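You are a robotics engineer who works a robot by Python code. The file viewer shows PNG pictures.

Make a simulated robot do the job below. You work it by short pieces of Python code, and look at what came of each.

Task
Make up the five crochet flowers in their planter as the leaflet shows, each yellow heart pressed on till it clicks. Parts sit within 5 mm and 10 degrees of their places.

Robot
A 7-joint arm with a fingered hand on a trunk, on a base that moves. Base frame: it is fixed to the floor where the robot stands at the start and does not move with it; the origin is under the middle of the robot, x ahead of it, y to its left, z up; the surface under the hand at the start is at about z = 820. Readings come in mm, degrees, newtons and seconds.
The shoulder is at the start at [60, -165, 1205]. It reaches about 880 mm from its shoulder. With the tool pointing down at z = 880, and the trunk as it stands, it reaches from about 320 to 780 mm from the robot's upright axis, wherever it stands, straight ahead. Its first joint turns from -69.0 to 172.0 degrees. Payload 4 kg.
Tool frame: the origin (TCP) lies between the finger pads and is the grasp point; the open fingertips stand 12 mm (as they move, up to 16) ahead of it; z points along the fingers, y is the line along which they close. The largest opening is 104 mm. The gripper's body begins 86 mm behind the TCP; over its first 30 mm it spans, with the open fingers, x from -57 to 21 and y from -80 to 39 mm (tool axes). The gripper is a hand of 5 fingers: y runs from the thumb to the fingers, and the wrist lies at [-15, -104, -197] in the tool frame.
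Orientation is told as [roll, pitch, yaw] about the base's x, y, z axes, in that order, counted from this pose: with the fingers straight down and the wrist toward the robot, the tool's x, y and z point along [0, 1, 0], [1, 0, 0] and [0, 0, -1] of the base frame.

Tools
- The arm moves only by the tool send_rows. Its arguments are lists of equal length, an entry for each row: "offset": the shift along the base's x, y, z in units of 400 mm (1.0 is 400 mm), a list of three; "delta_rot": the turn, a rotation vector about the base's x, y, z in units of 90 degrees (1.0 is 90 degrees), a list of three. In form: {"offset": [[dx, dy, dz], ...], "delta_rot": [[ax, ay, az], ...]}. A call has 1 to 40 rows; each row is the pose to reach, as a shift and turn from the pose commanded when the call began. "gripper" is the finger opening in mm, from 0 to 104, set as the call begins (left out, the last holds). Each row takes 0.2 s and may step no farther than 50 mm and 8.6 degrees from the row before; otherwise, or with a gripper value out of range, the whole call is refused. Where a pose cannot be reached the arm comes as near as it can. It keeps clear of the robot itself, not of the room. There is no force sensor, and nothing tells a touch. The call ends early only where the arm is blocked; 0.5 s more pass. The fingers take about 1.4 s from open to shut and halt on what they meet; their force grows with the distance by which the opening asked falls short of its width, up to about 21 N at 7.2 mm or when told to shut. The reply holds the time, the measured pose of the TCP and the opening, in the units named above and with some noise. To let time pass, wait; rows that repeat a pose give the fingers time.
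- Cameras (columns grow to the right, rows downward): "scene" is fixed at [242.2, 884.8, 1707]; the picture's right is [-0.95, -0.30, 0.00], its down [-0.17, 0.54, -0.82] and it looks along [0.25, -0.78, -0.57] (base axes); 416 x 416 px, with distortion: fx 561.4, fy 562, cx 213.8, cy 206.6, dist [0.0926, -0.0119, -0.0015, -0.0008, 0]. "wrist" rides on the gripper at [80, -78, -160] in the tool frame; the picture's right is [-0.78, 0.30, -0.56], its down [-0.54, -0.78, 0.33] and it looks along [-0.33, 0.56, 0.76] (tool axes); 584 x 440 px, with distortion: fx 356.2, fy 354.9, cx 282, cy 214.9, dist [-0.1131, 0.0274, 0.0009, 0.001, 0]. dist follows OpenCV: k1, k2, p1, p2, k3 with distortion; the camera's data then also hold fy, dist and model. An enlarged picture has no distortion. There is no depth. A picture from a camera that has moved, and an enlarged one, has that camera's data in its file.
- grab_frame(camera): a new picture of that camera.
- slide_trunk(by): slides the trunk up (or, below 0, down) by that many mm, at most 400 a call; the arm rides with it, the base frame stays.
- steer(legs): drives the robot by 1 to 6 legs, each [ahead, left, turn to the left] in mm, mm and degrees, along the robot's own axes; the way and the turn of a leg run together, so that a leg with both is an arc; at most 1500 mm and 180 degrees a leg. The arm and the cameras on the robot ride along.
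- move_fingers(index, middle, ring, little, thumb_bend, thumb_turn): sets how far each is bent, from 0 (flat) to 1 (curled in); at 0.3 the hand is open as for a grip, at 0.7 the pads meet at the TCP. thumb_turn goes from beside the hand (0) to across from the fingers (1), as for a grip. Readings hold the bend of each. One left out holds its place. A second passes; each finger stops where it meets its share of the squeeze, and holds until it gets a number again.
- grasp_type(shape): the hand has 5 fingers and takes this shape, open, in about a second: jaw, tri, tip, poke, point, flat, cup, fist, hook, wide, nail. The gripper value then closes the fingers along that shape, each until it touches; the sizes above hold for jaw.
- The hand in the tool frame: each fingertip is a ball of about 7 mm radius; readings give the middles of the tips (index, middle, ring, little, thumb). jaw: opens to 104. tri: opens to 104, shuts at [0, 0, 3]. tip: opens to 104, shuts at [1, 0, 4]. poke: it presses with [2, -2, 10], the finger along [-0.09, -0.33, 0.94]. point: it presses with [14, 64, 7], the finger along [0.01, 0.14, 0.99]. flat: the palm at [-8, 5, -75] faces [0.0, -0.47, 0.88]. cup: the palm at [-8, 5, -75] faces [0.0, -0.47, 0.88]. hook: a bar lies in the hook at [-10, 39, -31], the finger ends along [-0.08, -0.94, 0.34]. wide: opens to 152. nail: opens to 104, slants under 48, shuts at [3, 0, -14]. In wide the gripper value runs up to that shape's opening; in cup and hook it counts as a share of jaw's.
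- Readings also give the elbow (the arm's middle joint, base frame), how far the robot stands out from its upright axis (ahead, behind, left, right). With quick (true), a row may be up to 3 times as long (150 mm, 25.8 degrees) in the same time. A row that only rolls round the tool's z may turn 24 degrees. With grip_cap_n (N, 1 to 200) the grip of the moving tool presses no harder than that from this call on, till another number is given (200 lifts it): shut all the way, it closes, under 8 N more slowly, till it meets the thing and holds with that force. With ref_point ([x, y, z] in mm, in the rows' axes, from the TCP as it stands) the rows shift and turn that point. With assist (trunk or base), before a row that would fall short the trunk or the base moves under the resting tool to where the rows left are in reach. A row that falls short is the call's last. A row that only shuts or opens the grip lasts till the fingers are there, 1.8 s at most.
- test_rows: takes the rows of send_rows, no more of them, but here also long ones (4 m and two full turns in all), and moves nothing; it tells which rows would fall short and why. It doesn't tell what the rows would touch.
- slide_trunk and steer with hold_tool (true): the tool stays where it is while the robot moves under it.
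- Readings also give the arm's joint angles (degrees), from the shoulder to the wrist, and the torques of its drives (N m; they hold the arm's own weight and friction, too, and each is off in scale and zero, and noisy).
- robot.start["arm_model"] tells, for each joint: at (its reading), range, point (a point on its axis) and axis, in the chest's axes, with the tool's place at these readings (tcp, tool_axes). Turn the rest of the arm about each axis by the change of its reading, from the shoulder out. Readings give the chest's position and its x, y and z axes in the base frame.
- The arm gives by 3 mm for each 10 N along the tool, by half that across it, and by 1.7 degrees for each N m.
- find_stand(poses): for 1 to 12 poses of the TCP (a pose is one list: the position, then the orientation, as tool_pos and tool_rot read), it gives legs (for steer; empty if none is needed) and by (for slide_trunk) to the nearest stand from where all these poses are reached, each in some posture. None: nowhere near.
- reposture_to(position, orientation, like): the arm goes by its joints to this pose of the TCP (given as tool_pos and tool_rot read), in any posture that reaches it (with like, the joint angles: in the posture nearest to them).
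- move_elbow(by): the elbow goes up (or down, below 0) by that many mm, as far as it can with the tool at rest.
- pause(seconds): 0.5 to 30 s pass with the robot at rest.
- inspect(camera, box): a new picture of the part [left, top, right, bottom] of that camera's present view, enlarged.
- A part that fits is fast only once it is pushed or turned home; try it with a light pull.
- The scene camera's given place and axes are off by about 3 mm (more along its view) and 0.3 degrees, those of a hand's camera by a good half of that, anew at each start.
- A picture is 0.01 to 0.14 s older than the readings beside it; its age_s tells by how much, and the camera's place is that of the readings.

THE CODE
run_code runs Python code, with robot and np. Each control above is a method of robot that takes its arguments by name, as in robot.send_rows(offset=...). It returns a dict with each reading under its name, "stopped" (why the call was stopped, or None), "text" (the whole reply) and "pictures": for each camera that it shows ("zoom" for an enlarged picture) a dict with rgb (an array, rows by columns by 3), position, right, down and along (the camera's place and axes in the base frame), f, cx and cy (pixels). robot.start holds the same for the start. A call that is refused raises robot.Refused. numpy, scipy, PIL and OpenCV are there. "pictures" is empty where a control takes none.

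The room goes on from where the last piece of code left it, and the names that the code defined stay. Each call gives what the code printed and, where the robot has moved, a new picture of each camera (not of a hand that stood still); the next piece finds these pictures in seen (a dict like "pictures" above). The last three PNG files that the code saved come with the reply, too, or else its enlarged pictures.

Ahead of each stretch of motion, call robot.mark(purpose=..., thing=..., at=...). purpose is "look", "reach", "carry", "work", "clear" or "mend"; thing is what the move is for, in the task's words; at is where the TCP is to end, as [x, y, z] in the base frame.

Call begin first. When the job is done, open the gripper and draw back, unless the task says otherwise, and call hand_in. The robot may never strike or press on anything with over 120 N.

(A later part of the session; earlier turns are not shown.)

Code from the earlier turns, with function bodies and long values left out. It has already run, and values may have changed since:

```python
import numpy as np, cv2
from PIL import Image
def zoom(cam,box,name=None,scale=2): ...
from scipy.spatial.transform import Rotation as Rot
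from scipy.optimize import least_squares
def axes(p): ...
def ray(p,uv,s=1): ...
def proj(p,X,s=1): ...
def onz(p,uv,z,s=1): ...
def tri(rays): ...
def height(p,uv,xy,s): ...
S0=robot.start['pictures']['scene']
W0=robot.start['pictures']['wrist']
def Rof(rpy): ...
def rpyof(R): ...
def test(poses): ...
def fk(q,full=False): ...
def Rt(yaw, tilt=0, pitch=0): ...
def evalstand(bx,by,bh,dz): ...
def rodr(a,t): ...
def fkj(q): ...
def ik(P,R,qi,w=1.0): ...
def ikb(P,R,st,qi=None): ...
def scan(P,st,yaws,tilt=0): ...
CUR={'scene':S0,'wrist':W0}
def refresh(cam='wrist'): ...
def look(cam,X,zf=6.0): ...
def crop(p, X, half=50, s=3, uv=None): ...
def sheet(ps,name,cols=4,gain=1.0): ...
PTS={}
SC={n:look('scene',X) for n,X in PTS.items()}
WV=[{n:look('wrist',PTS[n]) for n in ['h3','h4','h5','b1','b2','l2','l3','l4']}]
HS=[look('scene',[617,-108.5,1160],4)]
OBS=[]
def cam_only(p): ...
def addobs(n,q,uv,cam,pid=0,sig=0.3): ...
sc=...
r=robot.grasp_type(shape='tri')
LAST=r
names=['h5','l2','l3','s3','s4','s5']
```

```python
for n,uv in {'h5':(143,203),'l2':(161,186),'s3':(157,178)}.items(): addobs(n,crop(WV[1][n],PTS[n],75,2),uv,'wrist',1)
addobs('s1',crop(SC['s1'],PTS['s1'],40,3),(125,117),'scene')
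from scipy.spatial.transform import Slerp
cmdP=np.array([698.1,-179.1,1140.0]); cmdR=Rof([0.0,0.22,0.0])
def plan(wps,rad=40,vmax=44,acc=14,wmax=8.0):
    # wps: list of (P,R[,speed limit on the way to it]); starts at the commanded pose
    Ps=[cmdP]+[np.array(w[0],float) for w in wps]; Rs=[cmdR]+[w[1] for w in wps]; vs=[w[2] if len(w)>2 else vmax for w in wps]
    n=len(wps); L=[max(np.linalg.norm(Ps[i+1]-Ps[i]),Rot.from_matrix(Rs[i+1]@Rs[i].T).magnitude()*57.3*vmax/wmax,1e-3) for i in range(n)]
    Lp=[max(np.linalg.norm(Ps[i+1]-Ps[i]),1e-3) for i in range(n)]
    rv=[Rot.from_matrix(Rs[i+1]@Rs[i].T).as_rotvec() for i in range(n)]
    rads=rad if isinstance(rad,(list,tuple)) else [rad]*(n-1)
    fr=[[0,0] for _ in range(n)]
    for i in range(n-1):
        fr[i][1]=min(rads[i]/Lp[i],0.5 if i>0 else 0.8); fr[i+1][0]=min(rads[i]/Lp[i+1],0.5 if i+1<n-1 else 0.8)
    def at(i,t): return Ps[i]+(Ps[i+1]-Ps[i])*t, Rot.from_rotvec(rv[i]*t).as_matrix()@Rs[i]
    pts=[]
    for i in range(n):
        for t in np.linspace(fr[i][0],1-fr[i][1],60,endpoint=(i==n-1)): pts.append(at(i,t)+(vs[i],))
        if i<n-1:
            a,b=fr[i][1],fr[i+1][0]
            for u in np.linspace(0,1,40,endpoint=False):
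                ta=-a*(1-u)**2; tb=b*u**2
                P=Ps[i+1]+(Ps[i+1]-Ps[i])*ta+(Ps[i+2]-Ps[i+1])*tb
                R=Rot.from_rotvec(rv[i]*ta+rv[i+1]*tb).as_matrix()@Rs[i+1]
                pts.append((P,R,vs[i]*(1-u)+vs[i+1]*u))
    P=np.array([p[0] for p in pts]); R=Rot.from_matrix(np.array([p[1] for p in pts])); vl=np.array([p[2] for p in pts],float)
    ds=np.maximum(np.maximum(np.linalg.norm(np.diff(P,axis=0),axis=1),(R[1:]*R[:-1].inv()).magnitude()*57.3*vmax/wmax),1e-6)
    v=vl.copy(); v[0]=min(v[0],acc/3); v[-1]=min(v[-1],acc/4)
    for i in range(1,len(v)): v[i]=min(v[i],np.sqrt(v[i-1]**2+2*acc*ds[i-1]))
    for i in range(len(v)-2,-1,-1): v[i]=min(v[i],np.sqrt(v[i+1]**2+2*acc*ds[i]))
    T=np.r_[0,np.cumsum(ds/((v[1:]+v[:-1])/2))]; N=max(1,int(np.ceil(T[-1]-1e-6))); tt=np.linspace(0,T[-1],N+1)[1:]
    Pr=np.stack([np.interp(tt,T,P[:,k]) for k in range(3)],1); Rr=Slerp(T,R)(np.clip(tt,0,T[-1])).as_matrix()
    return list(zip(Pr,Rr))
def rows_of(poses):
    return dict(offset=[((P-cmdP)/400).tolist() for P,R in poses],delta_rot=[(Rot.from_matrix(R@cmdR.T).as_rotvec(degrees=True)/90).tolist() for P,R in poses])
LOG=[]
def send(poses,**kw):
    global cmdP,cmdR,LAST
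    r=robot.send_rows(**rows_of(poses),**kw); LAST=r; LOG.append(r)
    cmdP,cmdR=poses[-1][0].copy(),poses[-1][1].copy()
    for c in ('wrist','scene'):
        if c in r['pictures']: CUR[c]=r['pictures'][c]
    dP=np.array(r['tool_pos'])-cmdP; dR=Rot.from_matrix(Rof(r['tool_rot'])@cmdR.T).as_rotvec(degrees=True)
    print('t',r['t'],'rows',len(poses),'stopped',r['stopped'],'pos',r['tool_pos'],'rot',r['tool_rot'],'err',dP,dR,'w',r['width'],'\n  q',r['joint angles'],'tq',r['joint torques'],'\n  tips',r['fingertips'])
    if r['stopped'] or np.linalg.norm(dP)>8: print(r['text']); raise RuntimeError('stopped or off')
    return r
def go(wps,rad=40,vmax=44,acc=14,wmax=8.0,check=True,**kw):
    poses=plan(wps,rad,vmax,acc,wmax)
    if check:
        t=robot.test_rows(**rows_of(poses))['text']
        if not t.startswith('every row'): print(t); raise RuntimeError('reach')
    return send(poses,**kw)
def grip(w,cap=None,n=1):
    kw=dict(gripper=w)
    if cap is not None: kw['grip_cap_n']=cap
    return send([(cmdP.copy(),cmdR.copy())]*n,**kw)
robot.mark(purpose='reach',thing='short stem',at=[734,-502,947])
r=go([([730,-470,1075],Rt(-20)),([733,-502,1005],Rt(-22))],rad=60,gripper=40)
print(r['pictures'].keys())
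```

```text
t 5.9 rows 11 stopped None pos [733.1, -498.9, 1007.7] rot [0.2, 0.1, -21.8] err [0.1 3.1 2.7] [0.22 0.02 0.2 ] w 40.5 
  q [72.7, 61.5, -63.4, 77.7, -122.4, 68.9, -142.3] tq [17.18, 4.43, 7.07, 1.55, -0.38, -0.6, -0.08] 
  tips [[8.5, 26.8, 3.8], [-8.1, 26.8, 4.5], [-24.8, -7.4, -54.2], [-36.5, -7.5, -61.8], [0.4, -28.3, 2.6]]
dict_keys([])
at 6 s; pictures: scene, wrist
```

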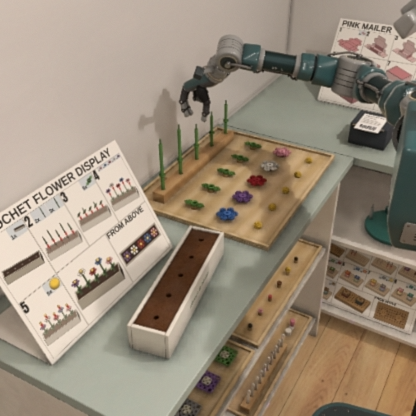

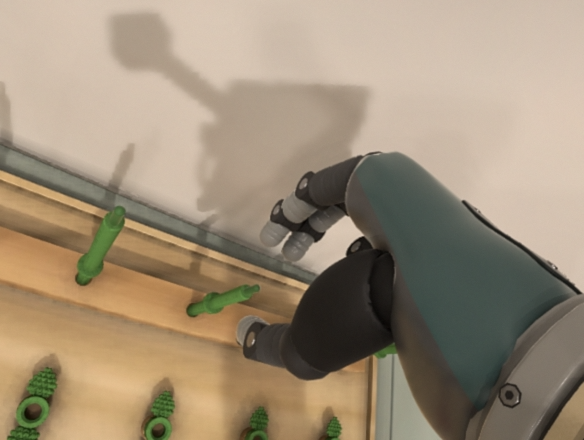

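```python
def refresh2():
    r=robot.grab_frame(camera='wrist'); CUR['wrist']=r['pictures']['wrist']; return r
r=refresh2(); print(r['text']); print(cam_only(CUR['wrist']), seen['wrist']['position'])
names=['s2','s3','l2','l3','l4']
for n in PTS: print(n,proj(CUR['wrist'],PTS[n]),end=';')
WV.append({n:look('wrist',PTS[n]) for n in names})
sheet([crop(p,PTS[n],133,1.5) for n,p in WV[2].items()],'a.png',3,1.2)
HS.append(look('scene',np.array(LAST['tool_pos'])+[0,0,10],6))
sheet([cv2.resize(HS[1]['rgb'],None,fx=2,fy=2,interpolation=cv2.INTER_CUBIC)],'c.png')
```

```text
taken
{'position': array([ 688.7, -396.7, 1169.3]), 'right': array([-0.01, -0.83,  0.55]), 'down': array([-0.92, -0.21, -0.33]), 'along': array([ 0.39, -0.51, -0.76]), 'f': 356.2, 'cx': 282.0, 'cy': 214.9, 'fy': 354.9, 'dist': array([-0.11,  0.03,  0.  ,  0.  ,  0.  ]), 'model': 'radial', 'age_s': 0.05} [ 688.7 -396.7 1169.3]
h1 [62612.92 -6565.85];h2 [277361.27 -40202.01];h3 [3754922.55 -717977.63];h4 [ 2.47e+10 -6.12e+09];h5 [-7638080.27  2436535.31];l1 [-142.81  383.13];l2 [ 26.11 409.09];l3 [153.71 428.97];l4 [255.3 440.8];l5 [333.66 447.41];b1 [-555.83  794.9 ];b2 [-58.74 606.33];b3 [116.14 582.37];b4 [234.24 572.91];b5 [322.81 563.74];e1 [-3542.28  3791.79];e2 [-369.58 1162.04];e3 [ 48.76 816.02];e4 [207.37 729.11];e5 [309.26 688.45];s1 [-178.49   92.75];s2 [104.22 202.36];s3 [252.43 285.22];s4 [362.92 321.46];s5 [439.76 345.48];
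at 6 s; pictures: a.png, c.png
```

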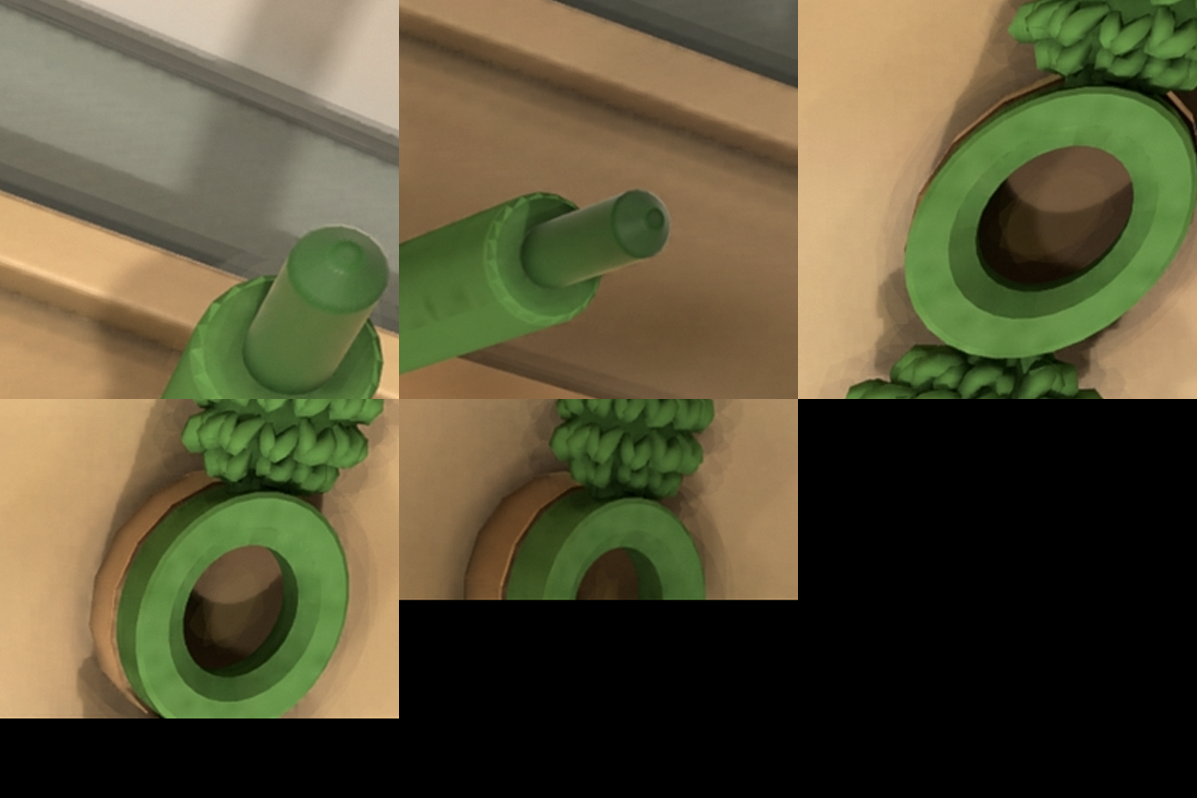

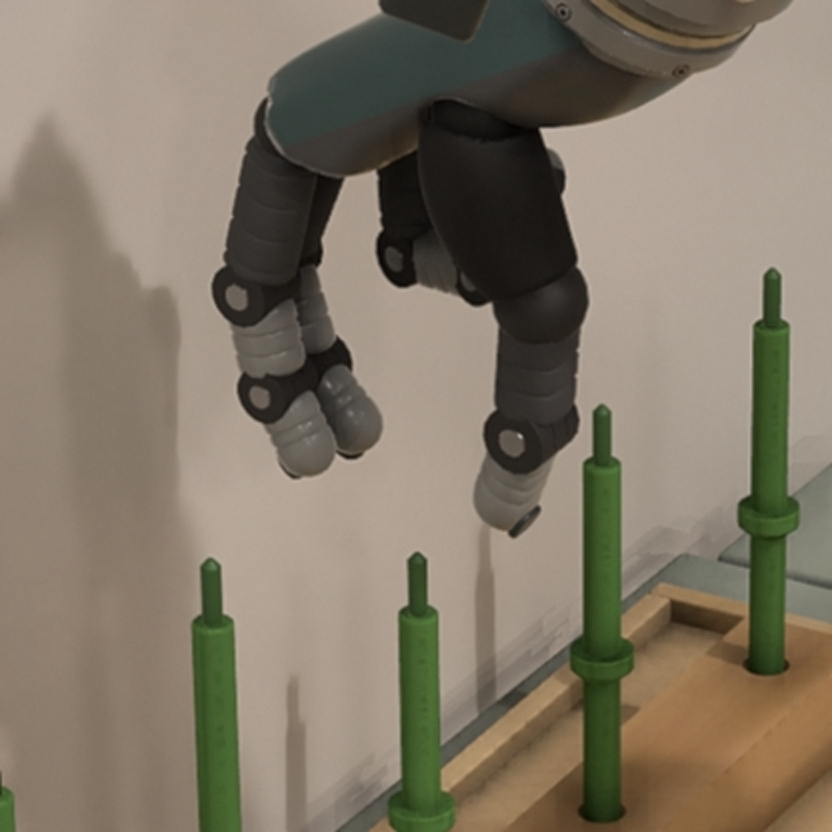

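```python
for n,uv in {'s2':(345,254),'s3':(255,218),'l2':(253,226),'l3':(241.5,216.5)}.items(): addobs(n,crop(WV[2][n],PTS[n],133,1.5),uv,'wrist',2)
def scaled(p,s):
    q=dict(p); q['f']=p['f']*s; q['cx']=(p['cx']+0.5)*s-0.5; q['cy']=(p['cy']+0.5)*s-0.5
    if 'fy' in p: q['fy']=p['fy']*s
    q['rgb']=cv2.resize(p['rgb'],None,fx=s,fy=s,interpolation=cv2.INTER_CUBIC); return q
def tip_world(r,i): return np.array(r['tool_pos'])+Rof(r['tool_rot'])@np.array(r['fingertips'][i])
KN=[]  # known points seen by the scene camera
for i,uv in [(0,(305,447)),(4,(503,503)),(1,(354,425))]: KN.append((tip_world(LAST,i),cam_only(scaled(HS[1],2)),np.array(uv,float),1.0))
for i,uv in [(0,(201,474)),(4,(630,522))]: KN.append((tip_world(robot.start,i),cam_only(scaled(HS[0],2)),np.array(uv,float),1.2))
CAL={'scene':np.zeros(6),'wrist':np.zeros(6)}; PN={}
def corr(p,d):
    q=dict(p); A=axes(p); q['position']=np.array(p['position'])+A.T@d[:3]
    A2=Rot.from_rotvec(np.radians(d[3:])).as_matrix().T@A; q['right'],q['down'],q['along']=A2; return q
def fix(p,cam=None):
    q=corr(p,CAL[cam or p['cam']]); q['fixed']=True; return q
def resid(p,X,uv):
    o,d=ray(p,uv); v=X-o; A=axes(p); e=v-d*np.dot(v,d); e1=np.cross(d,A[1]); e1/=np.linalg.norm(e1); e2=np.cross(d,e1); return np.array([e@e1,e@e2])
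EXTRA=[]
def BA(verbose=True):
    names=sorted({o['n'] for o in OBS}); pids=sorted({o['pid'] for o in OBS if o['cam']=='wrist'})
    pre=[]
    for o in OBS:
        p=o['p']; A=axes(p); _,d=ray(p,o['uv']); pre.append((A,np.array(p['position']),A@d))
    prek=[(X,axes(p),np.array(p['position']),axes(p)@ray(p,uv)[1],s) for X,p,uv,s in KN]
    def one(A,pos,dc,dl,X):
        Rd=Rot.from_rotvec(np.radians(dl[3:])).as_matrix(); c=Rd.T@(A@(X-pos)-dl[:3]); e=c-dc*(c@dc)
        e1=np.cross([0,1,0],dc); e1/=np.linalg.norm(e1); return np.array([e@e1,e@np.cross(dc,e1)])
    def unpack(x):
        return x[:6],x[6:12],{k:x[12+6*i:18+6*i] for i,k in enumerate(pids)},{n:x[12+6*len(pids)+3*i:15+6*len(pids)+3*i] for i,n in enumerate(names)}
    def f(x,show=False):
        ds,dw,pn,P=unpack(x); out=[ds/[3,3,4,.3,.3,.3],dw/[1.7,1.7,2.2,.18,.18,.18]]
        for k in pids: out.append(pn[k]/[.3,.3,.3,.07,.07,.07])
        for o,(A,pos,dc) in zip(OBS,pre):
            e=one(A,pos,dc,ds if o['cam']=='scene' else dw+pn[o['pid']],P[o['n']]); out.append(e/o['sig'])
            if show and np.linalg.norm(e)>0.5: print('  big',o['n'],o['cam'],o['pid'],e)
        for X,A,pos,dc,s in prek:
            e=one(A,pos,dc,ds,X); out.append(e/s)
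            if show: print('  known',e)
        for pre_,tol in (('h',0.1),('l',0.1),('b',0.1)):
            zs=[P[n][2] for n in names if n[0]==pre_ and len(n)==2]; out.append((np.array(zs)-np.mean(zs))/tol)
        for grp in (('s1','s2'),('s3','s4','s5')):
            zs=[P[n][2] for n in grp]; out.append((np.array(zs)-np.mean(zs))/0.15)
        for g in EXTRA: out.append(np.atleast_1d(g(P)))
        return np.concatenate(out)
    x0=np.r_[CAL['scene'],CAL['wrist'],np.concatenate([PN.get(k,np.zeros(6)) for k in pids]),np.concatenate([PTS[n] for n in names])]
    s=least_squares(f,x0,method='lm'); ds,dw,pn,P=unpack(s.x); C=np.linalg.inv(s.jac.T@s.jac); sd=unpack(np.sqrt(np.diag(C)))
    CAL['scene'],CAL['wrist']=ds.copy(),dw.copy(); PN.update(pn); PTS.update({n:v.copy() for n,v in P.items()})
    f(s.x,True); print('cost',2*s.cost,'n',len(s.fun)-len(x0)); print('scene',ds,'wrist',dw,sd[1])
    if verbose:
        for k in pids: print('pose',k,pn[k])
        for n in names: print(n,P[n],sd[3][n])
BA()
```

```text
known [0.11 0.31]
  known [-0.44 -1.5 ]
  known [-0.73  0.81]
  known [ 1.  -0.8]
  known [-0.56  0.87]
cost 14.004865936264927 n 36
scene [ 0.26  0.32 -0.84  0.02  0.04 -0.21] wrist [ 0.54 -1.61  0.09  0.08  0.13  0.03] [1.07 0.74 1.65 0.11 0.11 0.12]
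pose 0 [ 0.13  0.11  0.01 -0.05  0.05 -0.02]
pose 1 [-0.02 -0.12 -0.04  0.04 -0.02 -0.03]
pose 2 [-0.09 -0.04  0.03  0.02 -0.01  0.05]
b1 [ 573.83 -286.15  845.91] [0.97 1.61 1.63]
b2 [ 556.78 -379.79  845.91] [0.94 2.02 1.64]
b3 [ 539.39 -473.51  845.91] [0.87 2.23 1.64]
b4 [ 522.14 -567.23  845.91] [0.84 2.47 1.64]
b5 [ 504.75 -660.84  845.91] [0.84 2.76 1.64]
h1 [591.35 156.96 885.12] [1.48 1.35 1.46]
h2 [590.06  90.79 885.12] [1.38 1.34 1.46]
h3 [588.63  24.7  885.12] [1.25 1.3  1.46]
h4 [587.23 -41.22 885.12] [1.16 1.31 1.46]
h5 [ 585.84 -107.3   885.12] [1.08 1.32 1.45]
l1 [ 672.01 -303.62  847.04] [1.11 1.56 1.27]
l2 [ 654.87 -397.6   847.04] [0.89 1.48 1.26]
l3 [ 637.6  -490.98  847.04] [0.83 1.56 1.26]
l4 [ 620.54 -584.76  847.04] [0.83 1.82 1.27]
l5 [ 602.97 -677.97  847.04] [0.82 2.01 1.27]
s1 [ 770.28 -321.89 1016.5 ] [0.97 1.76 1.02]
s2 [ 753.3  -415.74 1016.5 ] [0.79 1.5  1.  ]
s3 [ 735.92 -508.97  976.64] [0.8  1.75 1.19]
s4 [ 718.77 -602.96  976.64] [0.89 2.21 1.21]
s5 [ 701.63 -696.9   976.64] [0.92 2.4  1.21]
at 6 s; pictures: none, as the robot has not moved
```

```python
def rebase():
    global cmdP,cmdR
    cmdP=np.array(LAST['tool_pos'],float); cmdR=Rof(LAST['tool_rot'])
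rebase()
s=PTS['s3']
r=go([([s[0],s[1],985],Rt(-22)),([s[0],s[1],940],Rt(-22))],rad=15,gripper=30)
refresh2()
WV.append({n:look('wrist',PTS[n]) for n in ['s2','s3','l2','l3']})
for n in WV[3]: print(n,proj(CUR['wrist'],PTS[n]))
sheet([crop(fix(p),PTS[n],133,1.5) for n,p in WV[3].items()],'a.png',3,1.2)
HS.append(look('scene',np.array(LAST['tool_pos'])+[0,0,10],6))
sheet([scaled(HS[2],2)],'c.png')
```

```text
t 7.2 rows 4 stopped None pos [735.1, -510.4, 940.0] rot [0.0, -0.1, -22.3] err [-0.82 -1.43  0.  ] [-0.04 -0.09 -0.3 ] w 31.8 
  q [66.3, 60.8, -65.2, 74.5, -124.8, 60.3, -140.6] tq [16.74, 6.07, 6.49, 1.75, -0.5, -0.61, -0.01] 
  tips [[8.9, 22.0, 3.7], [-7.8, 22.1, 3.3], [-24.8, -7.4, -54.2], [-36.5, -7.5, -61.8], [-0.2, -22.7, 3.0]]
s2 [133.31 119.62]
s3 [316.64 264.49]
l2 [  7.18 435.14]
l3 [173.26 453.64]
at 7 s; pictures: scene, wrist, a.png, c.png
```

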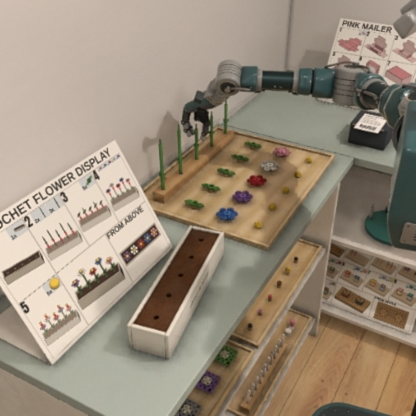

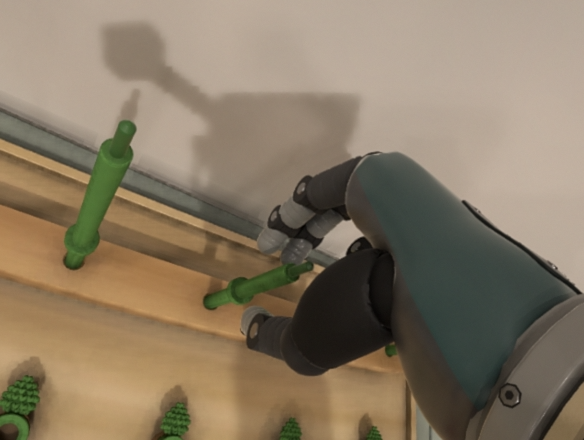

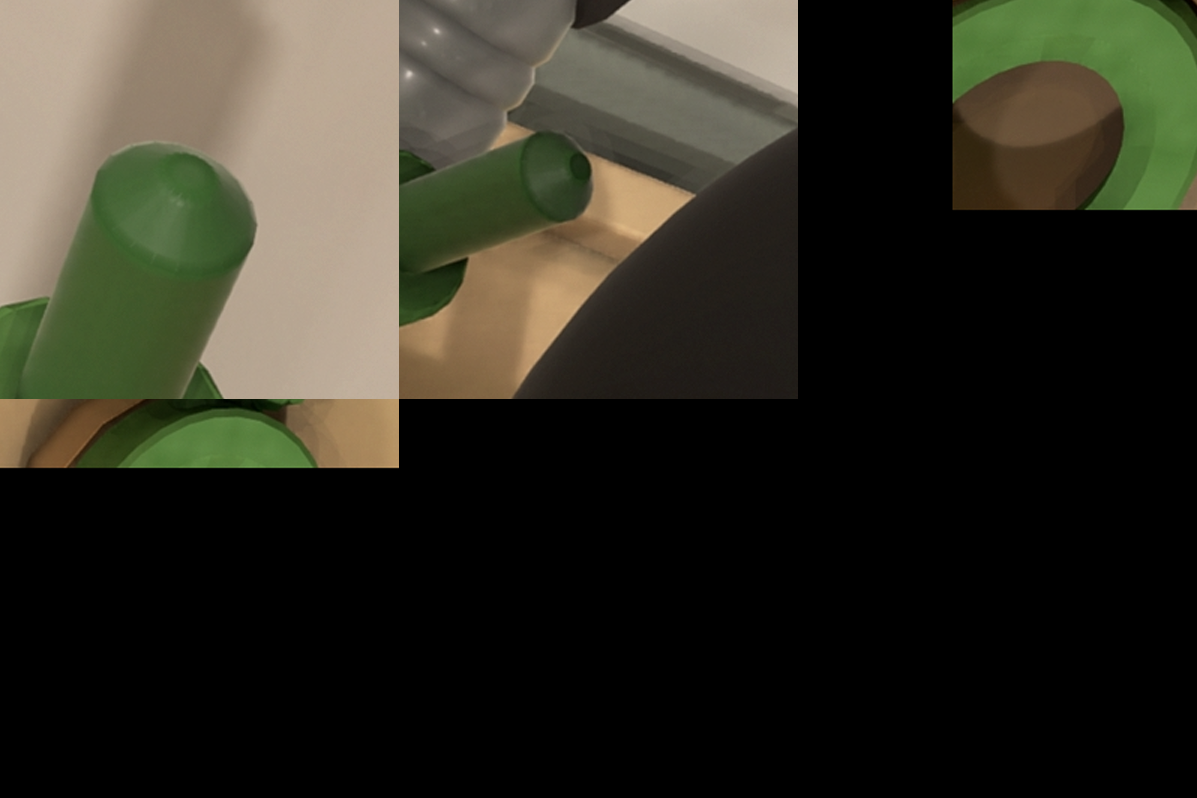

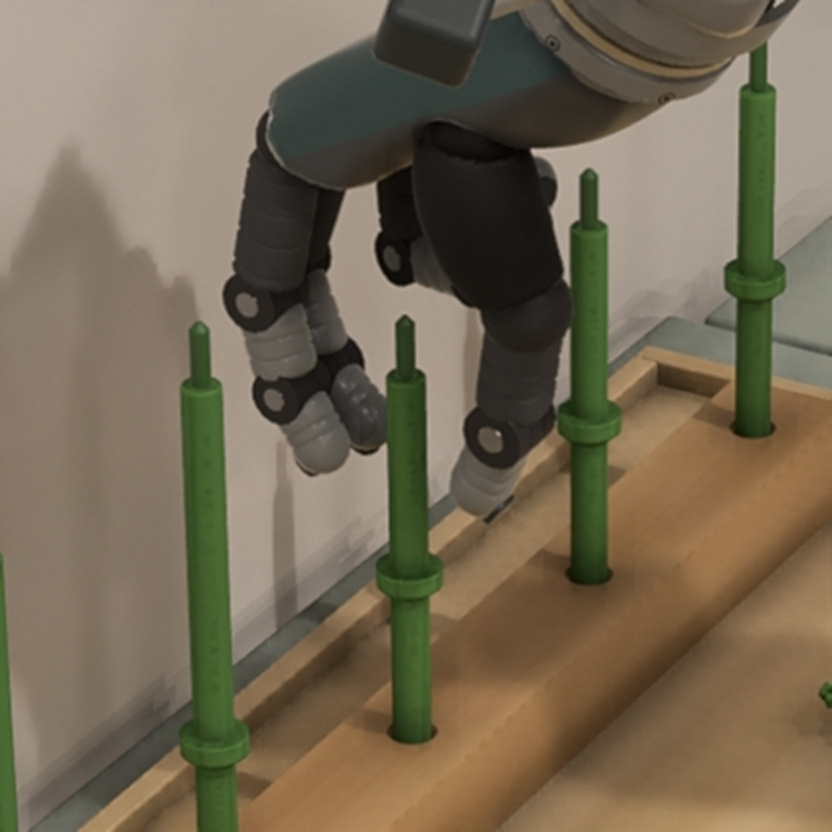

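```python
def cropf(p,X,half=133,s=1.5): return crop(p,None,half,s,uv=proj(fix(p),X))
for n,uv in {'s2':(189,172),'s3':(181,165)}.items(): addobs(n,cropf(WV[3][n],PTS[n]),uv,'wrist',3,0.2)
for i,uv in [(0,(320,445)),(4,(481,489))]: KN.append((tip_world(LAST,i),cam_only(scaled(HS[2],2)),np.array(uv,float),1.2))
BA()
def totool(X,r=None):
    r=r or LAST; return Rof(r['tool_rot']).T@(np.array(X)-np.array(r['tool_pos']))
print(totool(PTS['s3']))
```

```text
known [0.13 0.34]
  known [-0.4  -1.46]
  known [-0.7   0.84]
  known [ 0.86 -0.77]
  known [-0.61  0.92]
  known [0.6  0.39]
  known [ 0.32 -0.79]
cost 25.480545010564807 n 44
scene [ 0.59  0.27  0.34  0.03  0.03 -0.21] wrist [ 1.69 -0.56 -0.08  0.19  0.09  0.1 ] [0.94 0.61 1.58 0.11 0.1  0.12]
pose 0 [ 0.1   0.1  -0.   -0.05  0.05 -0.02]
pose 1 [-0.03 -0.15 -0.    0.05 -0.03 -0.04]
pose 2 [-0.2  -0.36  0.12  0.09 -0.03  0.07]
pose 3 [ 0.18  0.39 -0.11 -0.06  0.03  0.  ]
b1 [ 574.07 -286.84  845.67] [0.91 1.58 1.58]
b2 [ 557.05 -380.47  845.67] [0.87 1.99 1.59]
b3 [ 539.7  -474.18  845.67] [0.8  2.2  1.59]
b4 [ 522.47 -567.89  845.67] [0.76 2.44 1.59]
b5 [ 505.12 -661.49  845.67] [0.77 2.71 1.59]
h1 [591.4  156.29 884.99] [1.43 1.31 1.41]
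h2 [590.13  90.14 884.99] [1.33 1.3  1.41]
h3 [588.72  24.14 885.  ] [1.2  1.25 1.41]
h4 [587.34 -41.85 884.99] [1.12 1.26 1.41]
h5 [ 585.96 -107.95  884.99] [1.03 1.27 1.41]
l1 [ 672.22 -304.25  846.83] [1.03 1.51 1.19]
l2 [ 655.15 -398.17  846.83] [0.8  1.42 1.18]
l3 [ 637.9  -491.57  846.83] [0.74 1.5  1.19]
l4 [ 620.84 -585.35  846.83] [0.75 1.76 1.19]
l5 [ 603.31 -678.55  846.83] [0.74 1.94 1.19]
s1 [ 770.6  -322.81 1016.05] [0.92 1.7  0.95]
s2 [ 753.56 -416.62 1016.05] [0.73 1.43 0.92]
s3 [ 736.35 -509.88  976.21] [0.73 1.67 1.12]
s4 [ 719.16 -603.88  976.21] [0.84 2.15 1.14]
s5 [ 702.05 -697.84  976.21] [0.87 2.33 1.14]
[  0.96   1.02 -36.21]
at 7 s; pictures: none, as the robot has not moved
```

```python
r=grip(0,cap=12)
refresh2()
HS.append(look('scene',np.array(LAST['tool_pos'])+[0,0,-10],6))
sheet([scaled(HS[-1],2)],'c.png')
zoom('wrist',[190,210,340,330],'a.png',2)
```

```text
t 9.3 rows 1 stopped None pos [735.0, -510.4, 940.4] rot [0.0, -0.2, -22.3] err [-0.92 -1.43  0.4 ] [-0.08 -0.19 -0.3 ] w 3.1 
  q [66.4, 60.8, -65.2, 74.6, -124.8, 60.3, -140.5] tq [16.7, 6.08, 6.55, 1.68, -0.46, -0.59, -0.03] 
  tips [[9.3, 5.8, 3.9], [-7.8, 4.0, 2.4], [-25.2, -7.5, -60.1], [-35.4, -8.2, -65.7], [-0.3, -10.7, 2.5]]
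at 9 s; pictures: scene, wrist, c.png, a.png
```

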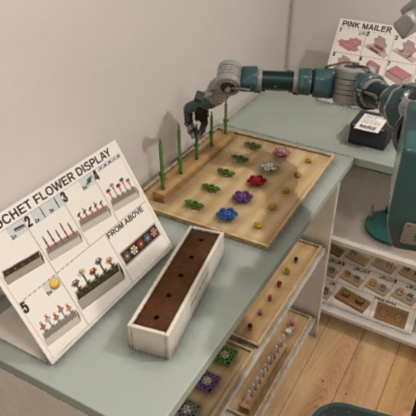

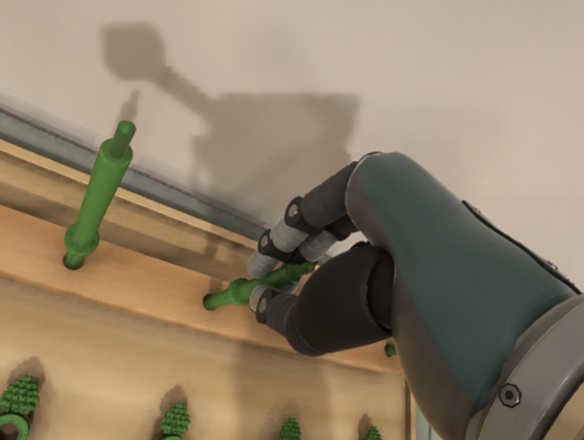

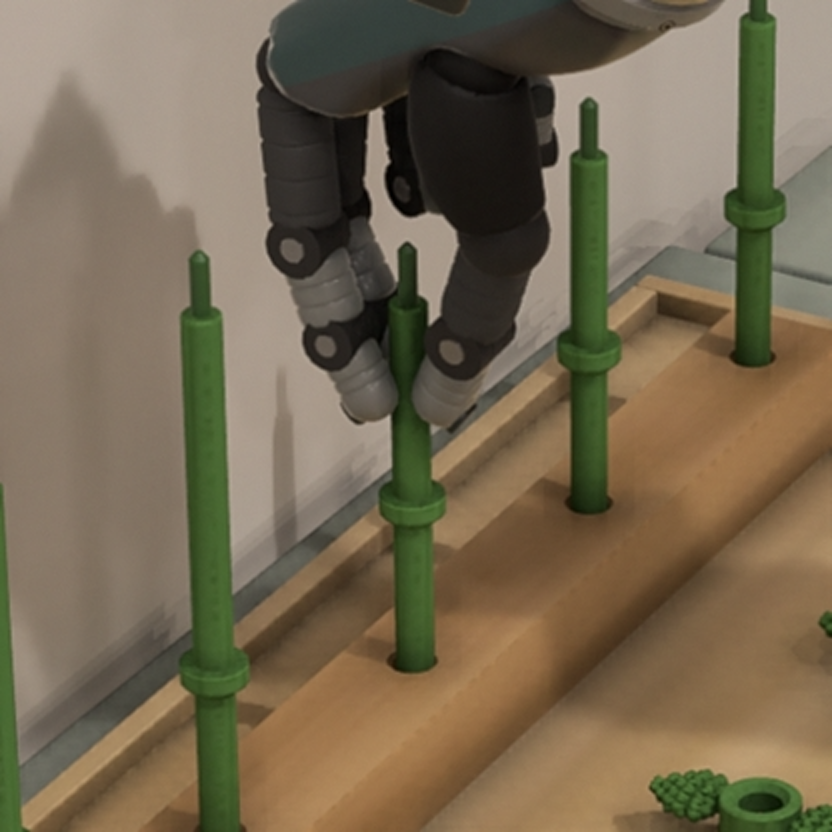

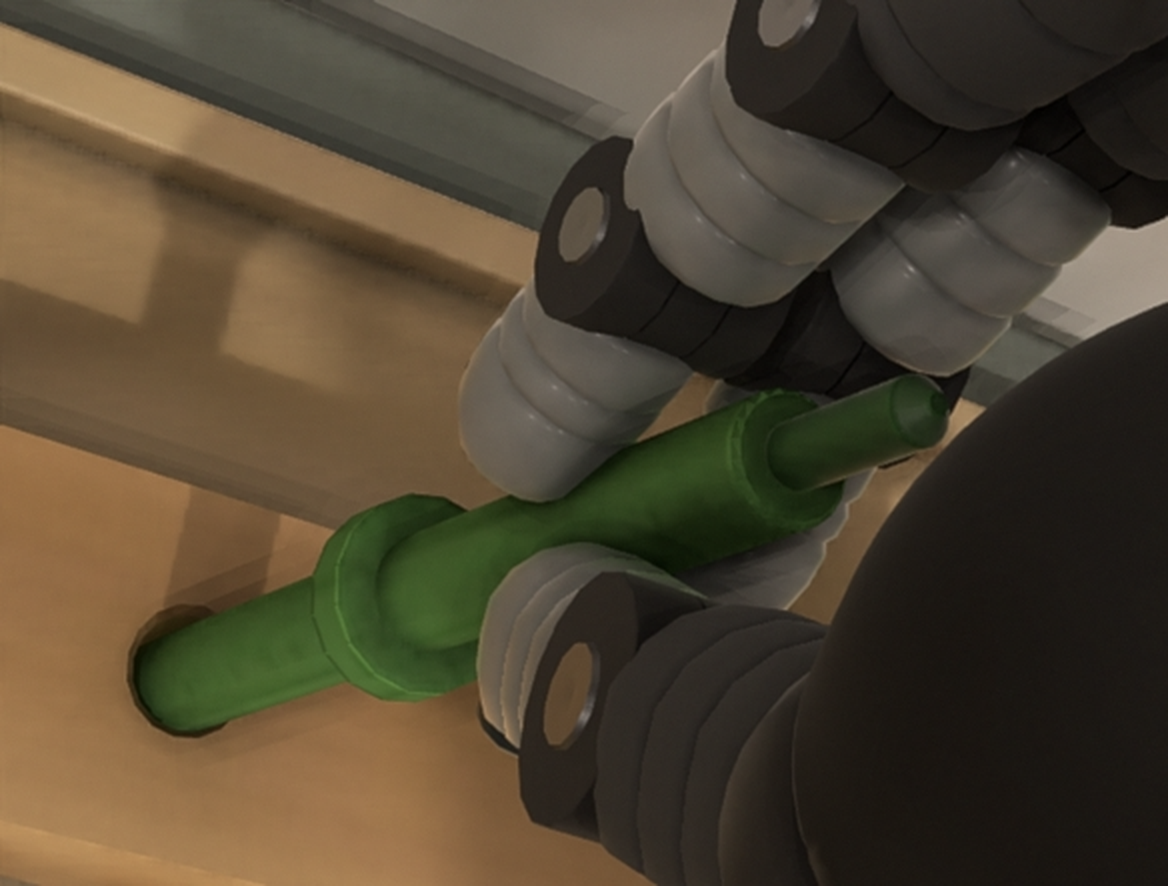

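```python
h=PTS['h1']
robot.mark(purpose='carry',thing='short stem',at=[h[0],h[1],950])
P0=cmdP.copy()
r=go([(P0+[0,0,45],Rt(-22),20),(P0+[0,0,95],Rt(-22)),([660,-400,1035],Rt(-17)),([h[0],h[1]-30,1032],Rt(8)),([h[0],h[1],1014],Rt(10))],rad=[10,35,120,30])
refresh2()
def stemviews():
    T=np.array(LAST['tool_pos'])
    a=look('scene',T+[0,0,-45],4.5); b=look('wrist',T+[0,0,-60],3.5)
    return a,b
SVa,SVb=stemviews()
sheet([scaled(SVa,2.5)],'a.png'); sheet([scaled(SVb,2)],'b.png')
```

```text
t 14.7 rows 21 stopped None pos [591.4, 155.6, 1011.9] rot [-0.2, -0.1, 9.8] err [ 0.   -0.69 -2.1 ] [-0.18 -0.13 -0.2 ] w 0.3 
  q [87.2, -3.1, -86.1, 89.2, -129.7, 88.6, -98.6] tq [18.34, 0.32, 6.83, 0.66, -0.82, -0.19, -0.05] 
  tips [[9.7, 4.1, 4.9], [-8.7, -1.3, 1.8], [-24.3, -4.1, -64.6], [-36.7, -5.8, -69.7], [-0.3, -6.0, 2.1]]
at 15 s; pictures: scene, wrist, a.png, b.png
```

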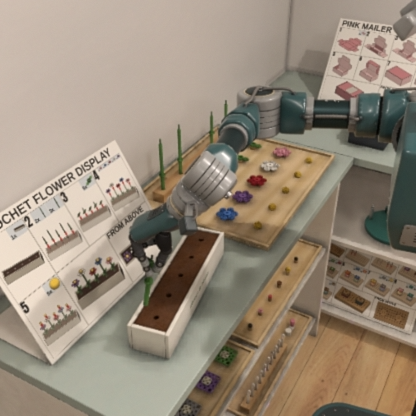

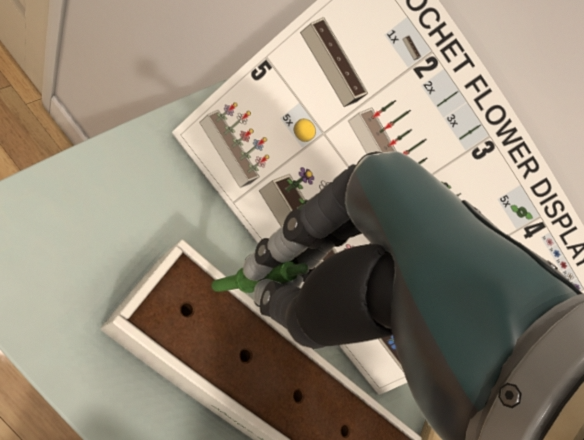

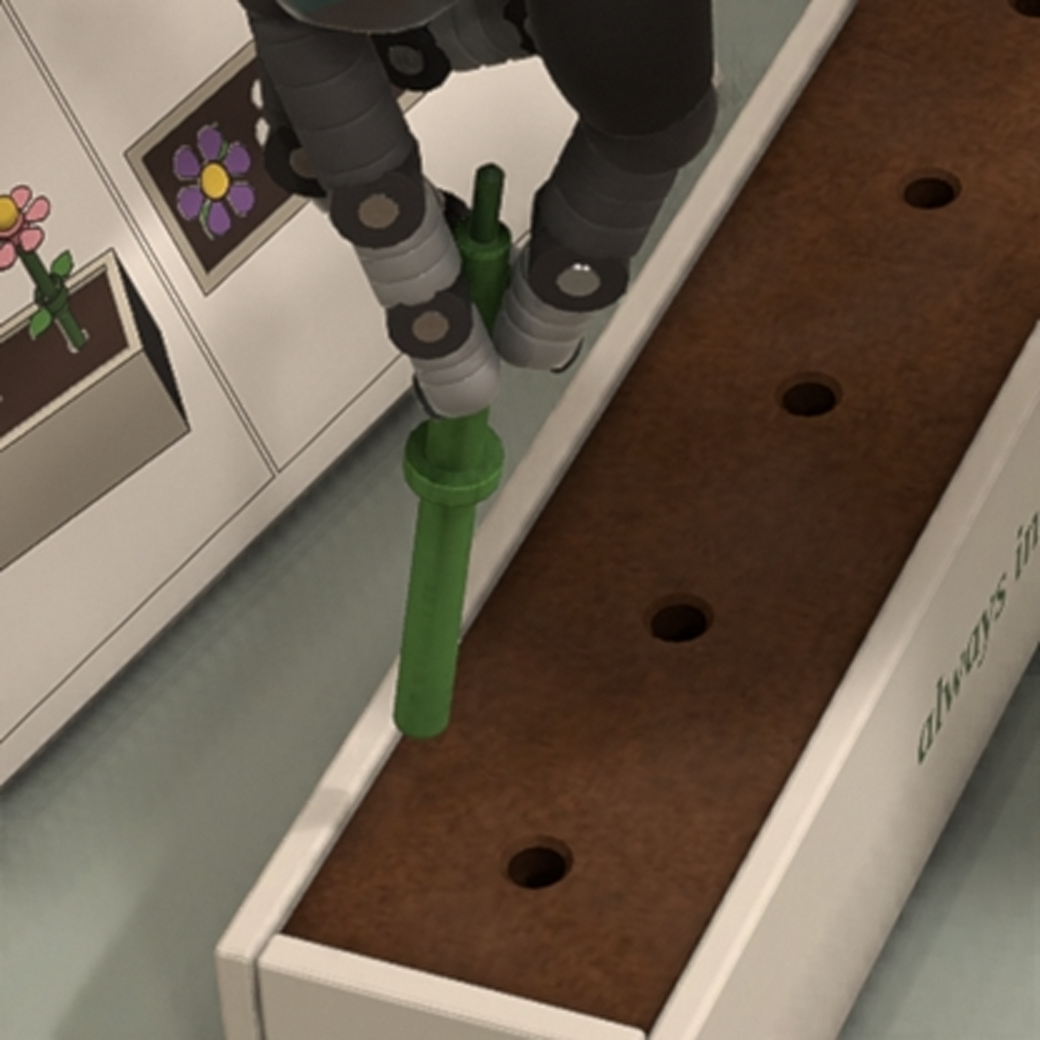

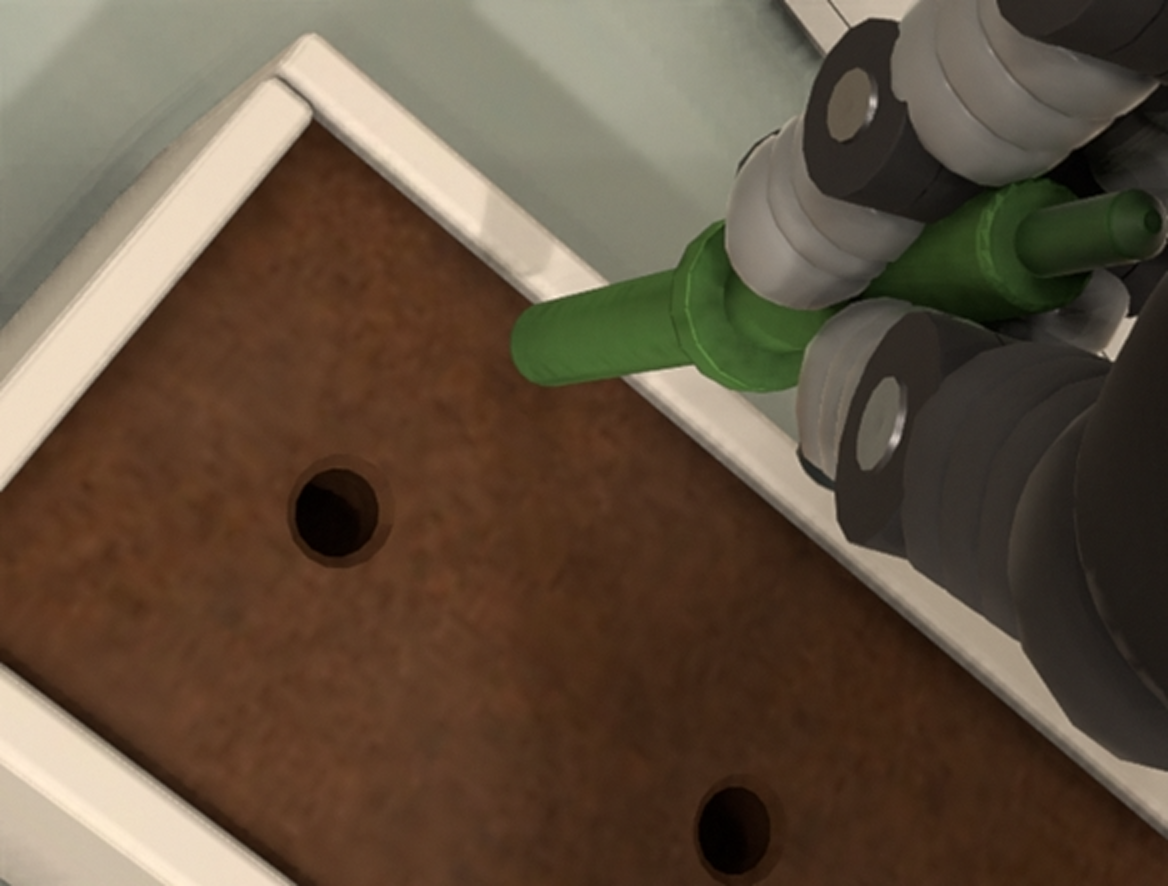

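```python
from scipy import ndimage as ndi
def circ(X,r,n=48,N=(0,0,1)):
    N=np.array(N,float); a=np.cross(N,[1,0,0]); a/=np.linalg.norm(a); b=np.cross(N,a); t=np.linspace(0,2*np.pi,n,endpoint=False)
    return np.array(X)+r*(np.outer(np.cos(t),a)+np.outer(np.sin(t),b))
def draw(q,pts,col=(0,255,255),closed=True,cam=None):
    uv=np.atleast_2d(proj(q if q.get('fixed') else fix(q,cam),pts))
    if not q['rgb'].flags.writeable: q['rgb']=q['rgb'].copy()
    if len(uv)==1: cv2.drawMarker(q['rgb'],tuple(int(round(a)) for a in uv[0]),col,cv2.MARKER_CROSS,10,1)
    else: cv2.polylines(q['rgb'],[np.round(uv*16).astype(np.int32)],closed,col,1,cv2.LINE_AA,4)
def darkhole(p,X):
    # centre of the dark bore (near-vertical view only): ellipse fit
    u,v=proj(fix(p),X); g=cv2.GaussianBlur(p['rgb'][...,0].astype(np.float32),(0,0),1.2)
    rr=np.linalg.norm(proj(fix(p),circ(X,7))-[u,v],axis=1).max()
    yy,xx=np.mgrid[:g.shape[0],:g.shape[1]]; d=np.hypot(xx-u,yy-v)
    th=np.median(g[(d>rr*1.2)&(d<rr*1.6)])*0.62
    lab,n=ndi.label((g<th)&(d<rr*1.8)); k=np.argmax(np.bincount(lab.ravel())[1:])+1
    c=max(cv2.findContours((lab==k).astype(np.uint8),cv2.RETR_EXTERNAL,cv2.CHAIN_APPROX_NONE)[0],key=len); return cv2.fitEllipse(c)
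WV.append({n:look('wrist',PTS[n]) for n in ['h1','h2','h3']})
ts=[]
for n,p in WV[4].items():
    e=darkhole(p,PTS[n]); print(n,e,proj(fix(p),PTS[n])); q=cropf(p,PTS[n],80,2.5); ts.append(q)
sheet(ts,'a.png',3,1.6)
```

```text
h1 ((283.2262268066406, 223.25831604003906), (71.23043060302734, 81.53746795654297), 13.551080703735352) [283.97 228.81]
h2 ((277.6938171386719, 214.6804962158203), (60.97732162475586, 74.34467315673828), 4.0990824699401855) [279.54 223.04]
h3 ((276.6801452636719, 215.6709747314453), (50.36632537841797, 72.63662719726562), 2.0272562503814697) [278.78 224.52]
at 15 s; pictures: a.png
```

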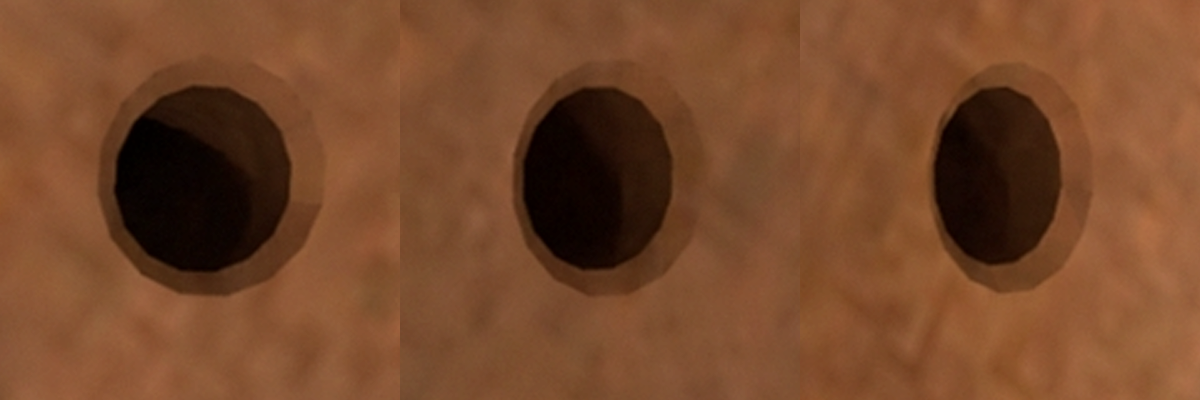

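```python
for n,uv in {'h1':(212,176.5),'h2':(210,178),'h3':(211.5,178)}.items(): addobs(n,cropf(WV[4][n],PTS[n],80,2.5),uv,'wrist',4,0.2)
BA()
def fixw(p,pid): 
    q=corr(p,CAL['wrist']+PN.get(pid,np.zeros(6))); q['fixed']=True; return q
A_=fix(scaled(SVa,2.5)); B_=fixw(scaled(SVb,2),4)
tip,e1=tri([ray(A_,(490,167)),ray(B_,(1150,215))]); bot,e2=tri([ray(A_,(421,720)),ray(B_,(545,345))])
print(tip,e1,bot,e2,np.linalg.norm(tip-bot),totool(tip),totool(bot))
d=(tip-bot)/np.linalg.norm(tip-bot); print(d,np.degrees(np.arccos(d[2])))
```

```text
known [0.04 0.37]
  known [-0.47 -1.53]
  known [-0.81  0.84]
  known [ 1.05 -0.59]
  known [-0.42  0.88]
  known [0.61 0.38]
  known [ 0.34 -0.87]
cost 27.980677620539925 n 50
scene [ 0.07  0.08 -0.15  0.01  0.03 -0.1 ] wrist [ 1.3  -0.43 -0.46  0.22  0.13  0.19] [0.88 0.6  1.55 0.1  0.09 0.09]
pose 0 [ 0.12  0.02  0.04 -0.01  0.06 -0.01]
pose 1 [-0.01 -0.21 -0.    0.07 -0.02 -0.04]
pose 2 [-0.21 -0.32  0.11  0.08 -0.03  0.07]
pose 3 [ 0.19  0.37 -0.13 -0.06  0.03  0.  ]
pose 4 [-0.06  0.13 -0.03 -0.04 -0.02  0.01]
b1 [ 574.31 -286.14  845.79] [0.88 1.48 1.47]
b2 [ 557.15 -379.62  845.79] [0.86 1.84 1.47]
b3 [ 539.66 -473.15  845.79] [0.79 1.96 1.47]
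b4 [ 522.3  -566.67  845.79] [0.74 2.1  1.47]
b5 [ 504.82 -660.06  845.79] [0.71 2.27 1.47]
h1 [592.16 156.93 885.33] [1.26 1.11 1.25]
h2 [590.8   90.75 885.33] [1.19 1.13 1.25]
h3 [589.31  24.65 885.33] [1.12 1.17 1.25]
h4 [587.8  -41.25 885.32] [1.06 1.19 1.25]
h5 [ 586.33 -107.33  885.32] [0.99 1.19 1.25]
l1 [ 672.51 -303.89  846.93] [1.   1.49 1.15]
l2 [ 655.27 -397.61  846.93] [0.79 1.36 1.14]
l3 [ 637.9  -490.93  846.92] [0.73 1.41 1.14]
l4 [ 620.68 -584.5   846.93] [0.73 1.6  1.15]
l5 [ 603.01 -677.5   846.93] [0.7  1.69 1.15]
s1 [ 770.61 -322.59 1016.34] [0.91 1.69 0.92]
s2 [ 753.34 -416.17 1016.34] [0.71 1.38 0.89]
s3 [ 736.1  -509.31  976.47] [0.71 1.6  1.09]
s4 [ 718.74 -603.12  976.47] [0.79 2.02 1.11]
s5 [ 701.47 -696.85  976.47] [0.77 2.11 1.11]
[ 590.44  157.64 1047.17] [0.31, 0.31] [613.91 153.93 911.16] [0.03, 0.03] 138.0748361984566 [  2.05  -0.53 -35.28] [ -5.13  21.72 100.8 ]
[-0.17  0.03  0.99] 9.908150676061087
at 15 s; pictures: none, as the robot has not moved
```

```python
def meas(): return np.array(LAST['tool_pos'],float),Rof(LAST['tool_rot'])
def rot_to(a,b):
    a=a/np.linalg.norm(a); b=np.array(b,float)/np.linalg.norm(b); c=np.cross(a,b); s=np.linalg.norm(c)
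    return np.eye(3) if s<1e-9 else Rot.from_rotvec(c/s*np.arctan2(s,a@b)).as_matrix()
def move_obj(pt,target,dR=np.eye(3)):
    # commanded pose that takes the point pt (riding with the tool) to target, turning by dR
    P,R=meas(); Pn=np.array(target)+dR@(P-pt); return cmdP+(Pn-P),dR@cmdR
dR=rot_to(d,[0,0,1]); h=PTS['h1']
P,R=move_obj(bot,h+[0,0,7],dR); print(P,rpyof(R))
r=go([(P,R)])
refresh2(); SVa,SVb=stemviews()
sheet([scaled(SVa,2.5)],'a.png'); sheet([scaled(SVb,2)],'b.png')
```

```text
[587.11 156.53 997.54] [ 3.26  9.36 10.27]
t 16.0 rows 4 stopped None pos [586.8, 155.8, 996.4] rot [3.1, 9.5, 10.0] err [-0.31 -0.73 -1.14] [-0.17  0.11 -0.24] w 0.3 
  q [87.2, -2.6, -86.1, 84.3, -119.6, 84.8, -101.8] tq [18.83, -0.51, 7.09, 1.05, -0.75, -0.15, 0.01] 
  tips [[9.7, 4.1, 4.9], [-9.6, -0.9, 1.5], [-24.3, -4.1, -64.6], [-36.7, -5.8, -69.7], [-2.3, -4.6, 1.7]]
at 16 s; pictures: scene, wrist, a.png, b.png
```

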